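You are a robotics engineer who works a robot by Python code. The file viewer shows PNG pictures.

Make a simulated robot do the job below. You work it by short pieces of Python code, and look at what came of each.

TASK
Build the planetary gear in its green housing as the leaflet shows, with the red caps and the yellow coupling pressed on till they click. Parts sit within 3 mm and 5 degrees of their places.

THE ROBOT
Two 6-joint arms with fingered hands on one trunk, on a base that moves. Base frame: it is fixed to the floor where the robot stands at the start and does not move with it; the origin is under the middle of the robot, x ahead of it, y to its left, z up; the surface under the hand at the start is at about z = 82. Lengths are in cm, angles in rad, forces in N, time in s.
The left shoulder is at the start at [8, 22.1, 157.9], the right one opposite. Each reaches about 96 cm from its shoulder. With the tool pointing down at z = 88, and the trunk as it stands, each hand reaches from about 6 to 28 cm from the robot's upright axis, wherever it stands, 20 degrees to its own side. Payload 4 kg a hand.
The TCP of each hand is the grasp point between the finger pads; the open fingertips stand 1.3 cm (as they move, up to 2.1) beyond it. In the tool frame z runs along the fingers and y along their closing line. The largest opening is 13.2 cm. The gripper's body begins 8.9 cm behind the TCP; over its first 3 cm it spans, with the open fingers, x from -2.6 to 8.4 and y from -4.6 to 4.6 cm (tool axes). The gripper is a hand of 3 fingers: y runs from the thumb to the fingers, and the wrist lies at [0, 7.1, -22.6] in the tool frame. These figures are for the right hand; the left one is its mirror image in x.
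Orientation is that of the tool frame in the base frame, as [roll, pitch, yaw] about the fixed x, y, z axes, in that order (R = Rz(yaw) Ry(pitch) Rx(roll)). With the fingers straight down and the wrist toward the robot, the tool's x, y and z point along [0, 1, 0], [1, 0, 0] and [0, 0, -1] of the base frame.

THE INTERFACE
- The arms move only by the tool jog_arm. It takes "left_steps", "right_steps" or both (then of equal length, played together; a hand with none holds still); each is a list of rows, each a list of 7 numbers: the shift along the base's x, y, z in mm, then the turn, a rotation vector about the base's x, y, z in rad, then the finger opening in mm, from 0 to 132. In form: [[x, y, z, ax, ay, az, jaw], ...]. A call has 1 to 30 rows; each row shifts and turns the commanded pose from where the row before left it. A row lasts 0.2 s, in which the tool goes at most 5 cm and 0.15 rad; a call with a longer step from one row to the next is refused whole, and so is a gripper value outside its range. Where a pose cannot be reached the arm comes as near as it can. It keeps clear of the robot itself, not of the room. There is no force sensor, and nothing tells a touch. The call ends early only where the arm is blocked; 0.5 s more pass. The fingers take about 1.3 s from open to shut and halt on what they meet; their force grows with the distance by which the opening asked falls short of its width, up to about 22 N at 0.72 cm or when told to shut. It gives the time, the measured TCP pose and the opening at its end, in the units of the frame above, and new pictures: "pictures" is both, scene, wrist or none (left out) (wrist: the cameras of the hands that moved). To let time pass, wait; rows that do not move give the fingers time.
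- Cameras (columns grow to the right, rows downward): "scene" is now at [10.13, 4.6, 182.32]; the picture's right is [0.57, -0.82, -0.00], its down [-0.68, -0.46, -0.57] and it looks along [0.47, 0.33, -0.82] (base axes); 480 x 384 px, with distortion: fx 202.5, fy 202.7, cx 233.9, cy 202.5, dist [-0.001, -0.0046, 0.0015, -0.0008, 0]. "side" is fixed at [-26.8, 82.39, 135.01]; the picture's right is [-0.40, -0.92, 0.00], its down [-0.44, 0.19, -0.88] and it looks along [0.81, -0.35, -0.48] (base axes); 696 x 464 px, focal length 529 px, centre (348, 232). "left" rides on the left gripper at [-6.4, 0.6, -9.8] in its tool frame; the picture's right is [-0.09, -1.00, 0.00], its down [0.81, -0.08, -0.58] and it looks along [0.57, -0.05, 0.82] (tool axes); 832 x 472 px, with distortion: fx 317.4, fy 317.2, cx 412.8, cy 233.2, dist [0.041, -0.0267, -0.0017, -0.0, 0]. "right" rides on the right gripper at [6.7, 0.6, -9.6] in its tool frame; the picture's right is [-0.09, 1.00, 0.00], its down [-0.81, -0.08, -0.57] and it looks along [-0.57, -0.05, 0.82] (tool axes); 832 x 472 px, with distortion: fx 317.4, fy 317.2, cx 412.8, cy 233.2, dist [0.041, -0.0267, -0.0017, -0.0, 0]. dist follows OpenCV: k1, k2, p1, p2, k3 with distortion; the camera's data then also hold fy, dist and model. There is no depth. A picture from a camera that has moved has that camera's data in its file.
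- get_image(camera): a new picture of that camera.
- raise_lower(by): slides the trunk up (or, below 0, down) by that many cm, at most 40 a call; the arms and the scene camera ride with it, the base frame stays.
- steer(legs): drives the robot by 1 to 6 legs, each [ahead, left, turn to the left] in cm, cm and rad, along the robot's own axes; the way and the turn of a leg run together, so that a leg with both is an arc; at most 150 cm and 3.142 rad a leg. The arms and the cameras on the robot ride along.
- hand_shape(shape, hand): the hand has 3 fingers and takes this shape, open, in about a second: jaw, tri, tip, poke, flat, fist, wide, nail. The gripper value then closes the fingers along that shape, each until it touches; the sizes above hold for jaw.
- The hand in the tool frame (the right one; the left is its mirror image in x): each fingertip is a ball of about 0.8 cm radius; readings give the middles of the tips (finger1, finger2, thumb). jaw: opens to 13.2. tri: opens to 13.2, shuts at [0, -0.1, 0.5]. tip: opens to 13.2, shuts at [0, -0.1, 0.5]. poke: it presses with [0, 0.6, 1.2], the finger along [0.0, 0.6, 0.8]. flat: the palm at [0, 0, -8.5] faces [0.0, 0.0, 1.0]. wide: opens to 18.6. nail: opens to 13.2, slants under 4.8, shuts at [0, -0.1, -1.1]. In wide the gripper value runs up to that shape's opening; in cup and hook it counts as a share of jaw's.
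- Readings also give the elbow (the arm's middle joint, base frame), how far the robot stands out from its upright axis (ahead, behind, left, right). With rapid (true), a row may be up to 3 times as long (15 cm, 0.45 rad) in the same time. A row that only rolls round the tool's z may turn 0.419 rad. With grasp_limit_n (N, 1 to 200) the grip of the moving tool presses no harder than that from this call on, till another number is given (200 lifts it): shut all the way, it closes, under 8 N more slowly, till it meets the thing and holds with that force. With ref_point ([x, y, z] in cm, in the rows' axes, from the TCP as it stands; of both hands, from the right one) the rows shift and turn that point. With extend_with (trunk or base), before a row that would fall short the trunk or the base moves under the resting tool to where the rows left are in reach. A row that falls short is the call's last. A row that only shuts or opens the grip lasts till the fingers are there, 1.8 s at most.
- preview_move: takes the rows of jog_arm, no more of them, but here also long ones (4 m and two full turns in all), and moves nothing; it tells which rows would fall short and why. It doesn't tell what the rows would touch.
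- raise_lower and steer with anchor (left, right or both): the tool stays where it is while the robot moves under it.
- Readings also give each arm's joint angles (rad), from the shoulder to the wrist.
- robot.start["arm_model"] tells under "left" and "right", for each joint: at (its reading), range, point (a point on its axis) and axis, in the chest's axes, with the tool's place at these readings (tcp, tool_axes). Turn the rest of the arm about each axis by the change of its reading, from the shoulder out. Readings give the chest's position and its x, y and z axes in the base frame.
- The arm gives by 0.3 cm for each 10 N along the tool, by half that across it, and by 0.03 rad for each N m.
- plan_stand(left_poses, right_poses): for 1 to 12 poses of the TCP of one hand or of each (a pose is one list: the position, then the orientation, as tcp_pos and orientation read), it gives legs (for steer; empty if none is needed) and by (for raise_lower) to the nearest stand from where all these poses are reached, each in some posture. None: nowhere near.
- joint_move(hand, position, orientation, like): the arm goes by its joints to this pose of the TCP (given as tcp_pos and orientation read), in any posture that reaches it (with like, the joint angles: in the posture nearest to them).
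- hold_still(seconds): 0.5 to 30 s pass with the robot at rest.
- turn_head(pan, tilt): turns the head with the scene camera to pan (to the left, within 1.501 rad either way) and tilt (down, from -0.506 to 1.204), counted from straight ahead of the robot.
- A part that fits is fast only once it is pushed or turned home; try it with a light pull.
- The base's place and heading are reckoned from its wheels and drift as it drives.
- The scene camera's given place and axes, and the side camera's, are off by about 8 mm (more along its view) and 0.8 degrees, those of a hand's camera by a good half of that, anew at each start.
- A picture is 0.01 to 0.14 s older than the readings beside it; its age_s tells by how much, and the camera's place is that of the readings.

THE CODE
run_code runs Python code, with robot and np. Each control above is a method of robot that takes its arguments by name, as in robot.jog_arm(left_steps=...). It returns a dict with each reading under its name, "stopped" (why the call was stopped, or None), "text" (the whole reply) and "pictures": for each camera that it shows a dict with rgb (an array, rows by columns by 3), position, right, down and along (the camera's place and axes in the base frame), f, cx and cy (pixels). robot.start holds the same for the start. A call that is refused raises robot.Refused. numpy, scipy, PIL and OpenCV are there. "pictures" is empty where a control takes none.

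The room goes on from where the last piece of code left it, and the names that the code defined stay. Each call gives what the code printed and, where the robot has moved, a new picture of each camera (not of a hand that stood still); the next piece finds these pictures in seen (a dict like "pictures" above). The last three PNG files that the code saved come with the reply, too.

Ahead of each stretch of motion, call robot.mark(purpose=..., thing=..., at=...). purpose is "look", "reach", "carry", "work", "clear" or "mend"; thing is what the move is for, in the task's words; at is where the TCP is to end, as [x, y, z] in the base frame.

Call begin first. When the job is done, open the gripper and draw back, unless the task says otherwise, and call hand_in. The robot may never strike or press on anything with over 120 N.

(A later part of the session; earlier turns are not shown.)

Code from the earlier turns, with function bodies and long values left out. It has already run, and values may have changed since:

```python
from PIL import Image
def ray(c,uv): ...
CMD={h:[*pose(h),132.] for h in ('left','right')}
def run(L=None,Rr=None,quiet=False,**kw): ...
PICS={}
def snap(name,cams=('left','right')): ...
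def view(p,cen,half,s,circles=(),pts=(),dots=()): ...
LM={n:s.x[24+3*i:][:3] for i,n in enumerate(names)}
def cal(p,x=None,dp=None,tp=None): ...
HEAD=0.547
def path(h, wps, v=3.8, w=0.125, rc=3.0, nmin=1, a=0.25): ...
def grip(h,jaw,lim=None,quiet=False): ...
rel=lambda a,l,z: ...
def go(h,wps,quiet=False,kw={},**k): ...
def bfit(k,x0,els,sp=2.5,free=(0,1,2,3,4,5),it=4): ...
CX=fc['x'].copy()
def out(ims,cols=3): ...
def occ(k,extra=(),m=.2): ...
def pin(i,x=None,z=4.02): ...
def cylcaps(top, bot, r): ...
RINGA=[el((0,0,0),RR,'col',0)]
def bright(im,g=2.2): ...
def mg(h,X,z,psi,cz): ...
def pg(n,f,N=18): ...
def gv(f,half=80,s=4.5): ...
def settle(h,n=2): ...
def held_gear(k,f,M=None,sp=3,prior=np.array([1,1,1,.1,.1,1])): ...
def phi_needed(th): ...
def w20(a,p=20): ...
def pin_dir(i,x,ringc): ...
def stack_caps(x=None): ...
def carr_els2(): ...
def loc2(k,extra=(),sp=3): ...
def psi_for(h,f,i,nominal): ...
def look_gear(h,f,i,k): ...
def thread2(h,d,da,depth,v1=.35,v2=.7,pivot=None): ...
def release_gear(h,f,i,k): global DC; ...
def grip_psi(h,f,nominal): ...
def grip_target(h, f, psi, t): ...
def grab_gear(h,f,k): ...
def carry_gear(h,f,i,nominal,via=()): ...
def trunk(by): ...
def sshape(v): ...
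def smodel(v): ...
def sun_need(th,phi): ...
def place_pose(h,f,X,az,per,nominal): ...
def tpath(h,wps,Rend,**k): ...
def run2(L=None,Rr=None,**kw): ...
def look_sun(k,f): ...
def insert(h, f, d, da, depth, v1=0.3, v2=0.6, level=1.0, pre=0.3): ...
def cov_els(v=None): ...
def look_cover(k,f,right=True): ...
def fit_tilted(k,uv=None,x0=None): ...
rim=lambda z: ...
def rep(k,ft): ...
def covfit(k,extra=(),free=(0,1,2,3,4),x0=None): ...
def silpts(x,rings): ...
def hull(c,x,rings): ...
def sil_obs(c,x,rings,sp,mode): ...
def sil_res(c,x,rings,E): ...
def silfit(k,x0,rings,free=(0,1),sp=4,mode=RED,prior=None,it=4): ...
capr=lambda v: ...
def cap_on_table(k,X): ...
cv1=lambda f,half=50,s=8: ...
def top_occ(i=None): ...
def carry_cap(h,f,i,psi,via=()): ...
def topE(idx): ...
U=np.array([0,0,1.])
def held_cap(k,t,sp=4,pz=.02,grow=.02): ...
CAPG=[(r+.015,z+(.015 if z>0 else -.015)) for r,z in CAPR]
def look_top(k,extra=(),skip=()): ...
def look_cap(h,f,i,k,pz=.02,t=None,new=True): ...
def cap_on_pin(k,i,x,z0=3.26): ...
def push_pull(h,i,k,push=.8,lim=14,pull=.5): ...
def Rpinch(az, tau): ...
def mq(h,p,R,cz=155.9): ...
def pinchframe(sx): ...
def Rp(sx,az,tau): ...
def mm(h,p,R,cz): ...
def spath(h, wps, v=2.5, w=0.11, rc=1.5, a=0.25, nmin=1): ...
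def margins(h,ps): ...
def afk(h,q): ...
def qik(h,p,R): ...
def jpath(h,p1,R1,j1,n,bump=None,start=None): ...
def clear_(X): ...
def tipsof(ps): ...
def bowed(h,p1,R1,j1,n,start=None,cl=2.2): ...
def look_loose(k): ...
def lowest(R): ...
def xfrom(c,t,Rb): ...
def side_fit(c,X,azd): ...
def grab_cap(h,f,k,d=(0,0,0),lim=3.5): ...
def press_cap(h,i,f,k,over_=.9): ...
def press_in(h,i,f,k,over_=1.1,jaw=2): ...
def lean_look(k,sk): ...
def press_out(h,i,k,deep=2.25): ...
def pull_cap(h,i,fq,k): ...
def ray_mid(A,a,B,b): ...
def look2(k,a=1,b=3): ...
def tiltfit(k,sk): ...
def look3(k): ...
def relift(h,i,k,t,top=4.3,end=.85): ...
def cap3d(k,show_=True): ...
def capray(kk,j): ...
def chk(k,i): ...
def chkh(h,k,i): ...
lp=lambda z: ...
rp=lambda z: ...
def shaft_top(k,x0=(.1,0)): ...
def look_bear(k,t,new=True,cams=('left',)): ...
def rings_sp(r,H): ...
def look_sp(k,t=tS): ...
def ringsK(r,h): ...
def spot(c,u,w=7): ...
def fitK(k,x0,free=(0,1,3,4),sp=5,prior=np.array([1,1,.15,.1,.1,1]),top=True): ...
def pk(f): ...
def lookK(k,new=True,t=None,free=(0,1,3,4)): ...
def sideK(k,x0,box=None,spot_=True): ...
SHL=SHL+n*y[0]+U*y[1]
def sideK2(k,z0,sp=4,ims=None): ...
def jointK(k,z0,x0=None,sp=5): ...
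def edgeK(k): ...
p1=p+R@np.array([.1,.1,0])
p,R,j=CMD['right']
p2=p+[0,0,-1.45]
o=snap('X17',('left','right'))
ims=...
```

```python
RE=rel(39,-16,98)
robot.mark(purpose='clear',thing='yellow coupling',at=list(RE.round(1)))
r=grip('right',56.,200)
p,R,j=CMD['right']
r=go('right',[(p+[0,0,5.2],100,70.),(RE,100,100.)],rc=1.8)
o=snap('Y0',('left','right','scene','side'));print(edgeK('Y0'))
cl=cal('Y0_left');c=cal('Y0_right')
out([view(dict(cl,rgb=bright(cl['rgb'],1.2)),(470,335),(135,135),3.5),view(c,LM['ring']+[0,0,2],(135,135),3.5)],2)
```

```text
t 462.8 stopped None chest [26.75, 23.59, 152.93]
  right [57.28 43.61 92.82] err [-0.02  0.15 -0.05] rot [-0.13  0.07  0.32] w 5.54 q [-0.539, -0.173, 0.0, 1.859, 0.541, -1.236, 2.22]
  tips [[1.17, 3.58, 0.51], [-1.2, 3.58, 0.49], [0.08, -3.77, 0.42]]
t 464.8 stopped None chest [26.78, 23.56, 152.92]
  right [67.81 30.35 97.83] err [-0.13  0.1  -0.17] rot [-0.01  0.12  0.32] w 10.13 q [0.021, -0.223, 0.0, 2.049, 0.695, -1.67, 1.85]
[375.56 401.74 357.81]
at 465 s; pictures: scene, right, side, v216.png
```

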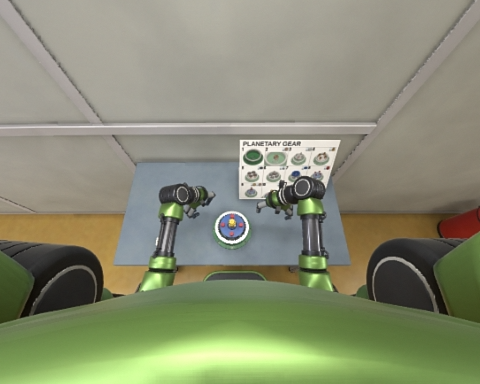

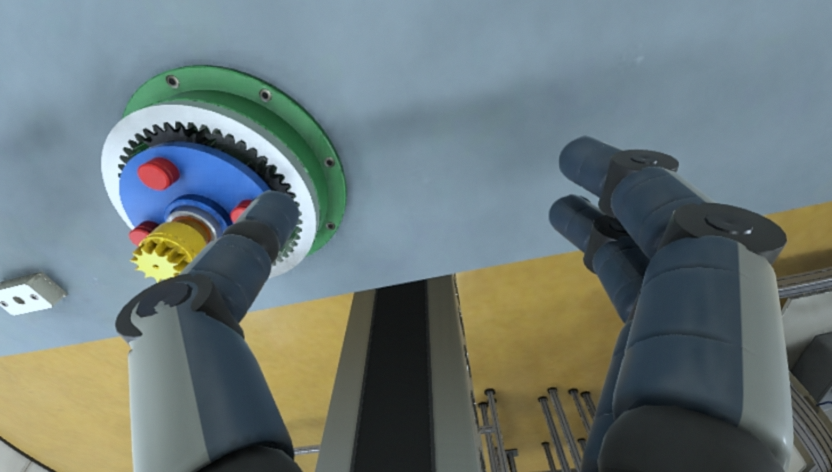

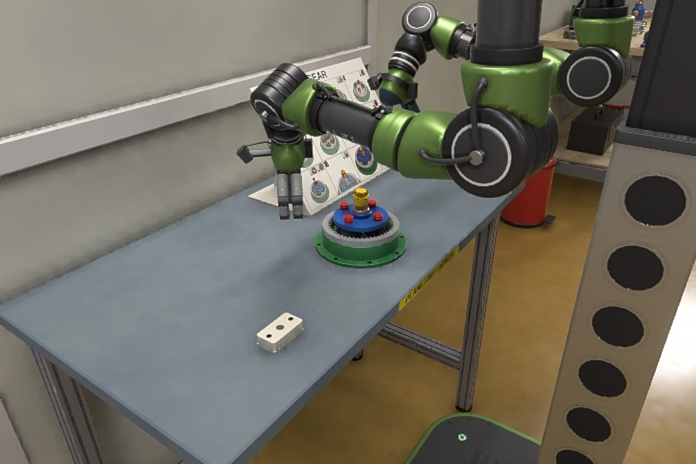

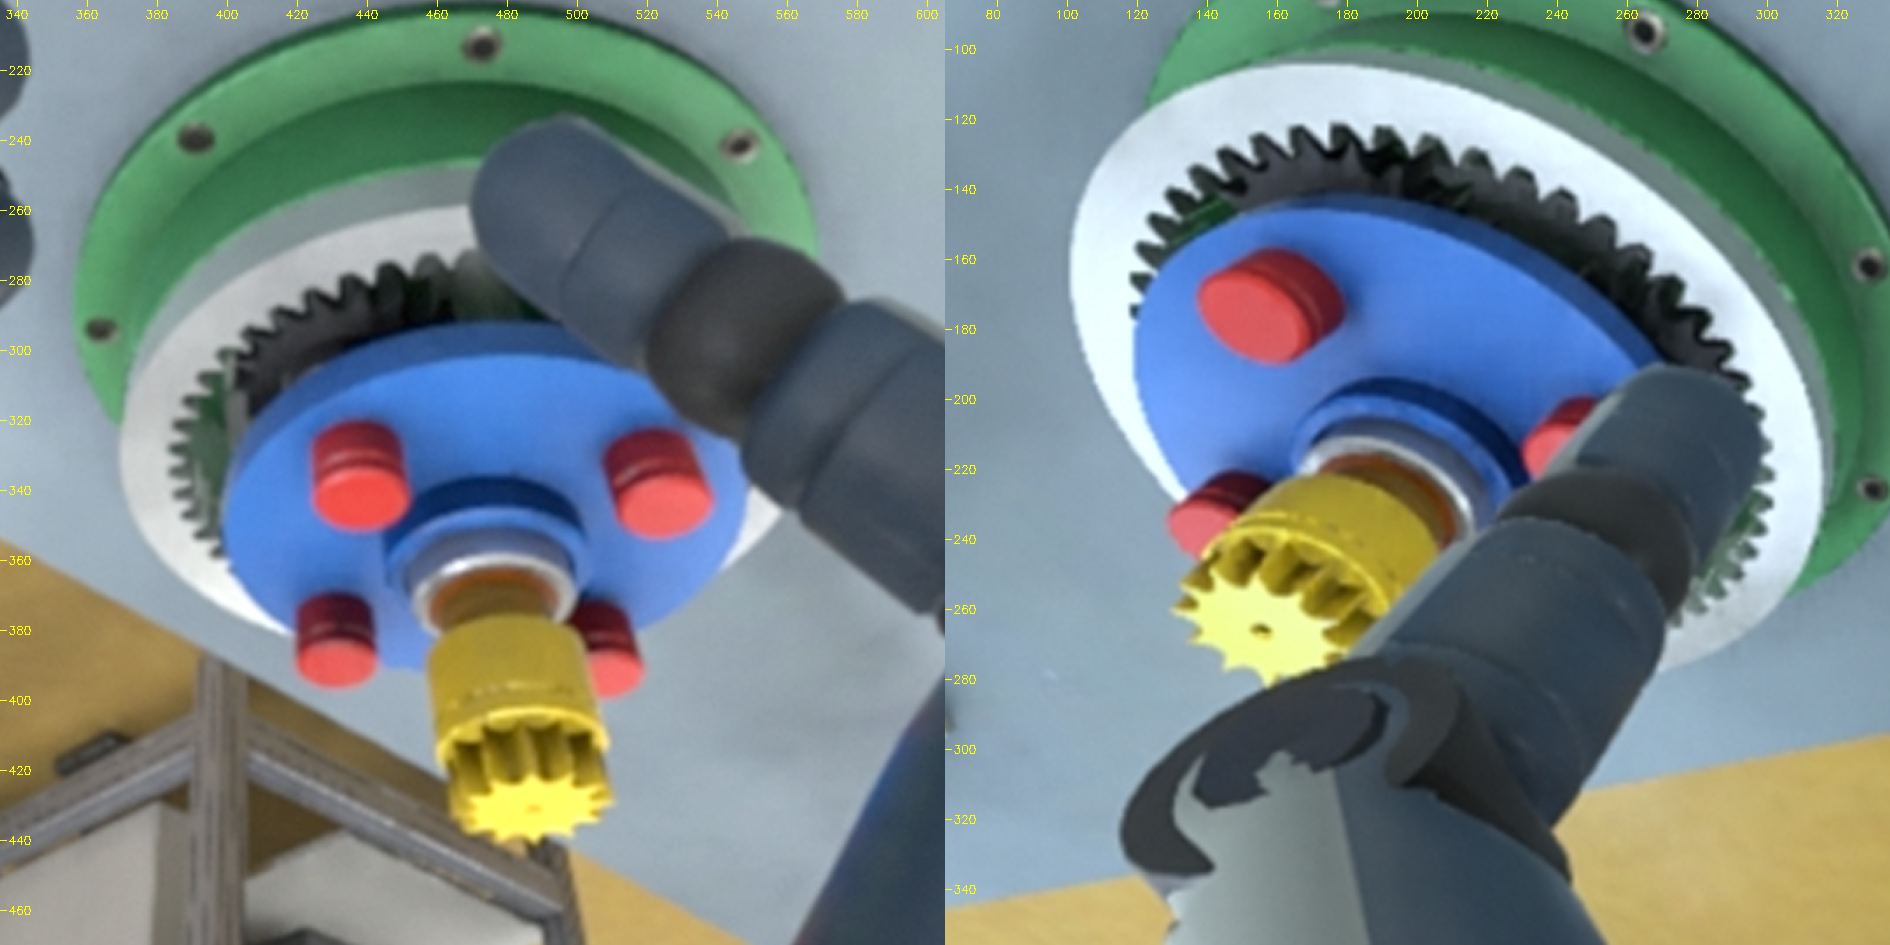

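```python
for k in ('X0_left','Y0_left'):
    c=occ(k,m=.1)
    g=bfit(occ(k,cylcaps(LM['ring']+[0,0,1.2],LM['ring']+[0,0,1.0],5.5)),np.r_[LM['ring'],0,0,0],RINGA,sp=5,free=(0,1,2))
    x=CX.copy();x[:3]=CX[:3]-LM['ring']+g['c'];x[5]=HEAD-np.radians(1.8)
    res=[]
    for j in range(4):
        c2=dict(c,caps=list(c['caps'])+(cylcaps(SHL+U*1.2,SHL-U*1.4,1.55) if k[0]=='Y' else []))
        f=silfit(c2,np.r_[pin(j,x,3.26),0,0,0],CAPG,free=(0,2),sp=4);res.append((f['c']-pin(j,x,3.26)).round(2).tolist())
    print(k,'ring',g['c'],res)
cr=cal('Y0_right');cl=cal('Y0_left')
sL=spot(cl,np.array([487.5,431]),4);sR=spot(cr,np.array([156,266]),5);print(sL,sR)
def tri(a,ua,b,ub):
    A=np.zeros((3,3));B=np.zeros(3)
    for c_,u in ((a,ua),(b,ub)):
        d=ray(c_,np.array(u,float)).reshape(3);d/=np.linalg.norm(d);M=np.eye(3)-np.outer(d,d);A+=M;B+=M@c_['position']
    return np.linalg.solve(A,B)
print('coupling top - ring',tri(cl,sL,cr,sR)-LM['ring'])
xY,im=sideK2('Y0',-1.38,sp=2)
s=PICS['Y0_scene'];sd=PICS['Y0_side']
big=lambda im,b,f:np.array(Image.fromarray(im).crop(b).resize((int((b[2]-b[0])*f),int((b[3]-b[1])*f)),Image.BICUBIC))
out([big(s['rgb'],(105,130,365,280),3.6),big(sd['rgb'],(290,150,440,280),4.2),big(PICS['W3_left']['rgb'],(690,0,832,340),1.7),big(PICS['Y0_left']['rgb'],(680,220,832,440),2.6)],2)
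```

```text
X0_left ring [57.11 43.61 86.79] [[-0.1, 0.0, -0.07], [-0.07, 0.0, -0.09], [-0.07, 0.0, -0.11], [-0.08, 0.0, -0.0]]
Y0_left ring [57.13 43.63 86.84] [[-0.12, 0.0, -0.08], [-0.08, 0.0, -0.08], [-0.07, 0.0, -0.1], [-0.11, 0.0, 0.01]]
[487.34 431.07] [155.24 265.91]
coupling top - ring [ 0.07 -0.    6.84]
Y0 side: bottom - shaft top [ 0.1  -0.   -1.28] tilt [-0.  -1.3] spot [487.34 431.08] rms 0.26 55
at 465 s; pictures: v217.png
```

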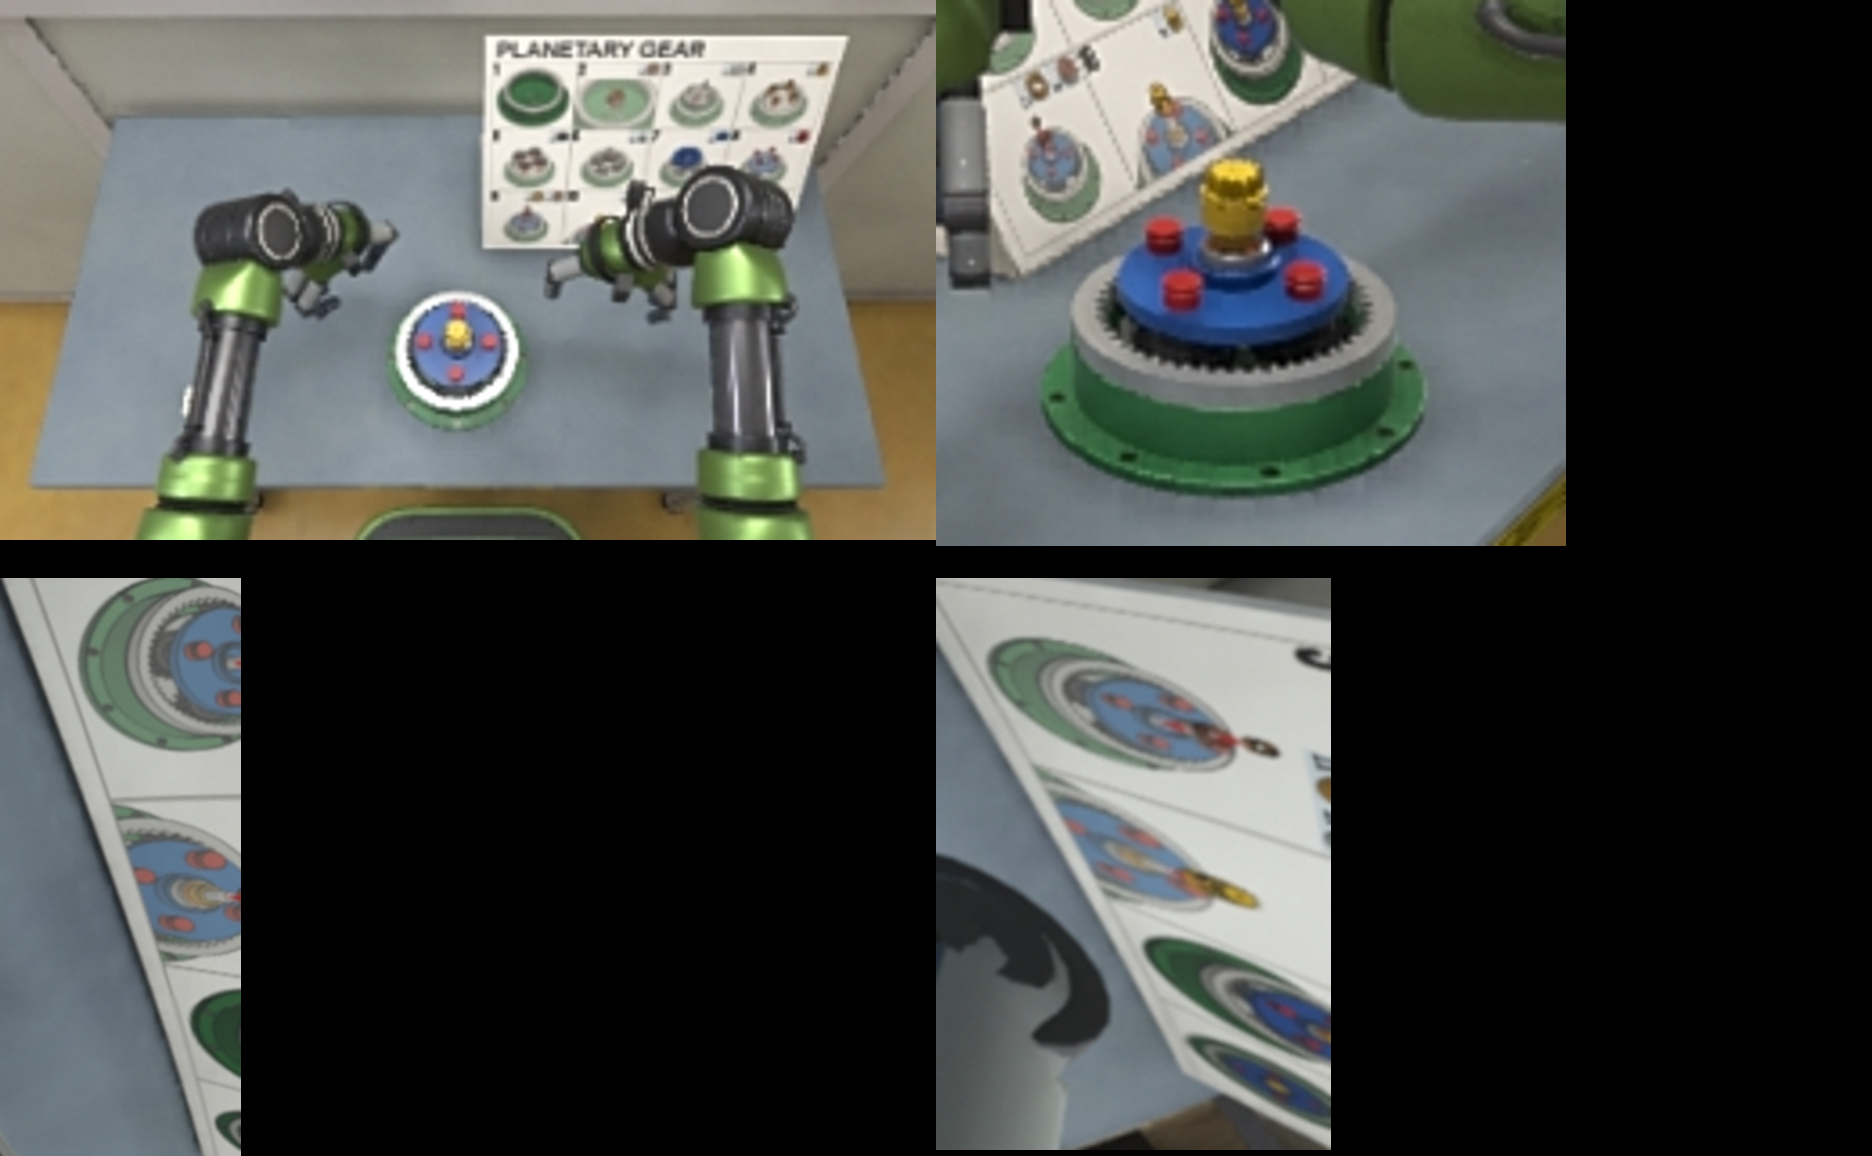

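```python
LE=rel(40,21,101);RE=rel(38,-21,102)
robot.mark(purpose='clear',thing='planetary gear',at=list(LE.round(1)))
PL=path('left',[(LE,120,100.)],nmin=4);PR=path('right',[(RE,100,100.)],nmin=len(PL))
r=run2(PL,PR)
o=snap('Y1',('left','right','scene','side'))
out([big(o['side']['rgb'],(290,150,440,280),5),big(o['scene']['rgb'],(105,130,365,280),3.6)],2)
```

```text
t 466.1 stopped None chest [26.76, 23.56, 152.92]
  left [ 49.51  62.5  101.1 ] err [-0.04  0.13  0.1 ] rot [-0.05 -0.21  0.06] w 9.98 q [0.192, -0.227, 0.0, 2.149, 0.658, -1.637, 2.042]
  right [ 69.72  25.49 101.97] err [ 0.03  0.03 -0.03] rot [0.04 0.14 0.32] w 10.13 q [0.194, -0.213, 0.0, 2.159, 0.738, -1.869, 1.805]
at 466 s; pictures: scene, right, left, side, v218.png
```

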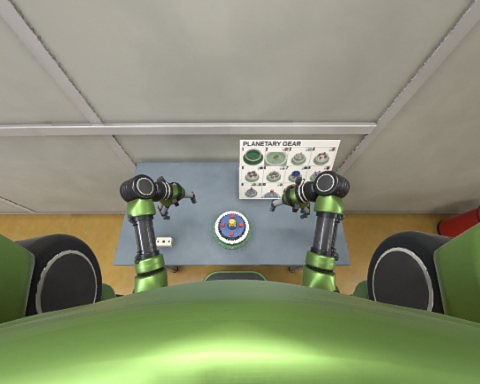

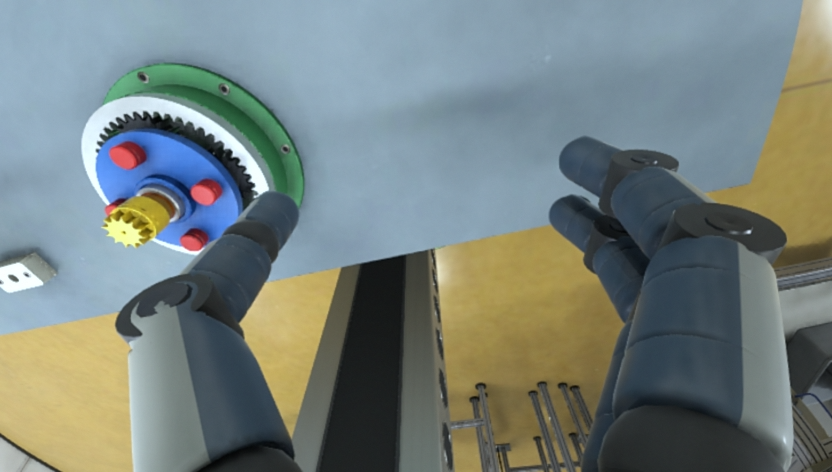

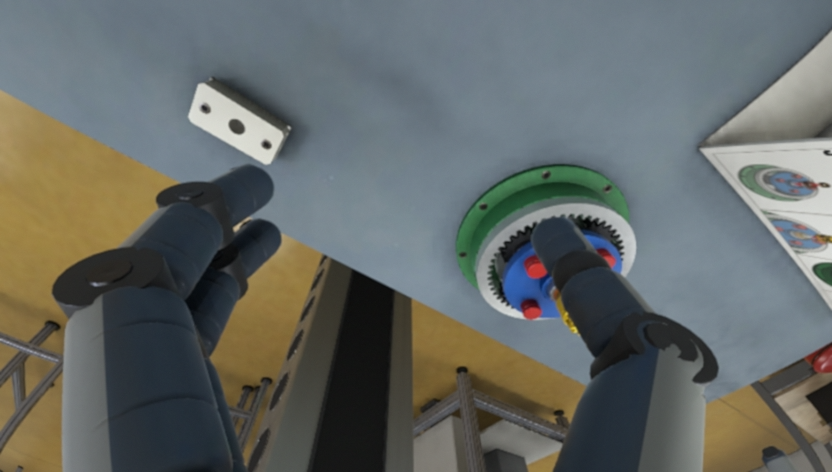

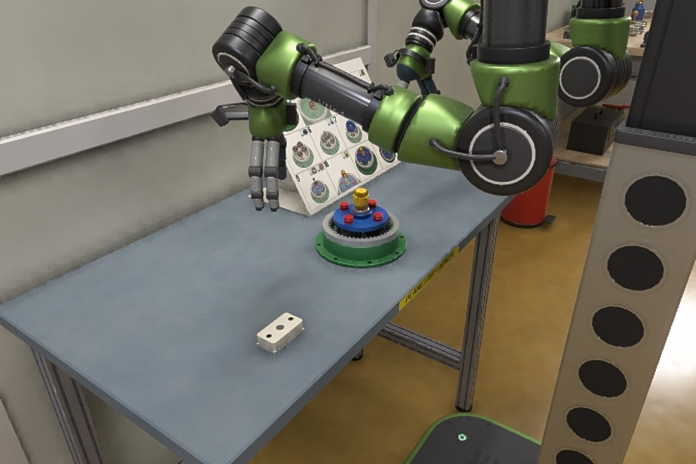

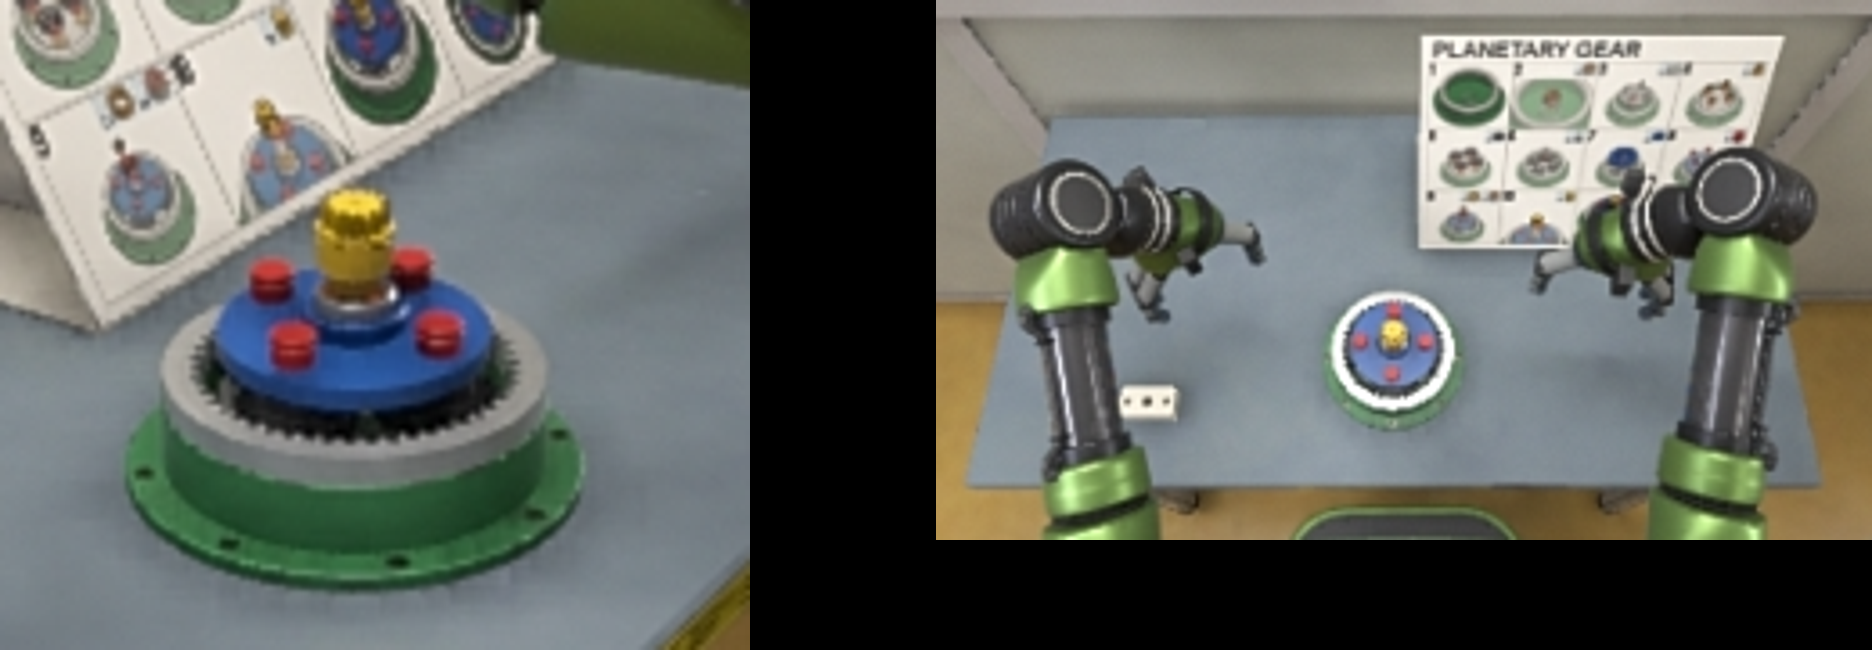

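Request:
hand_in()

```text
Handed in.
```

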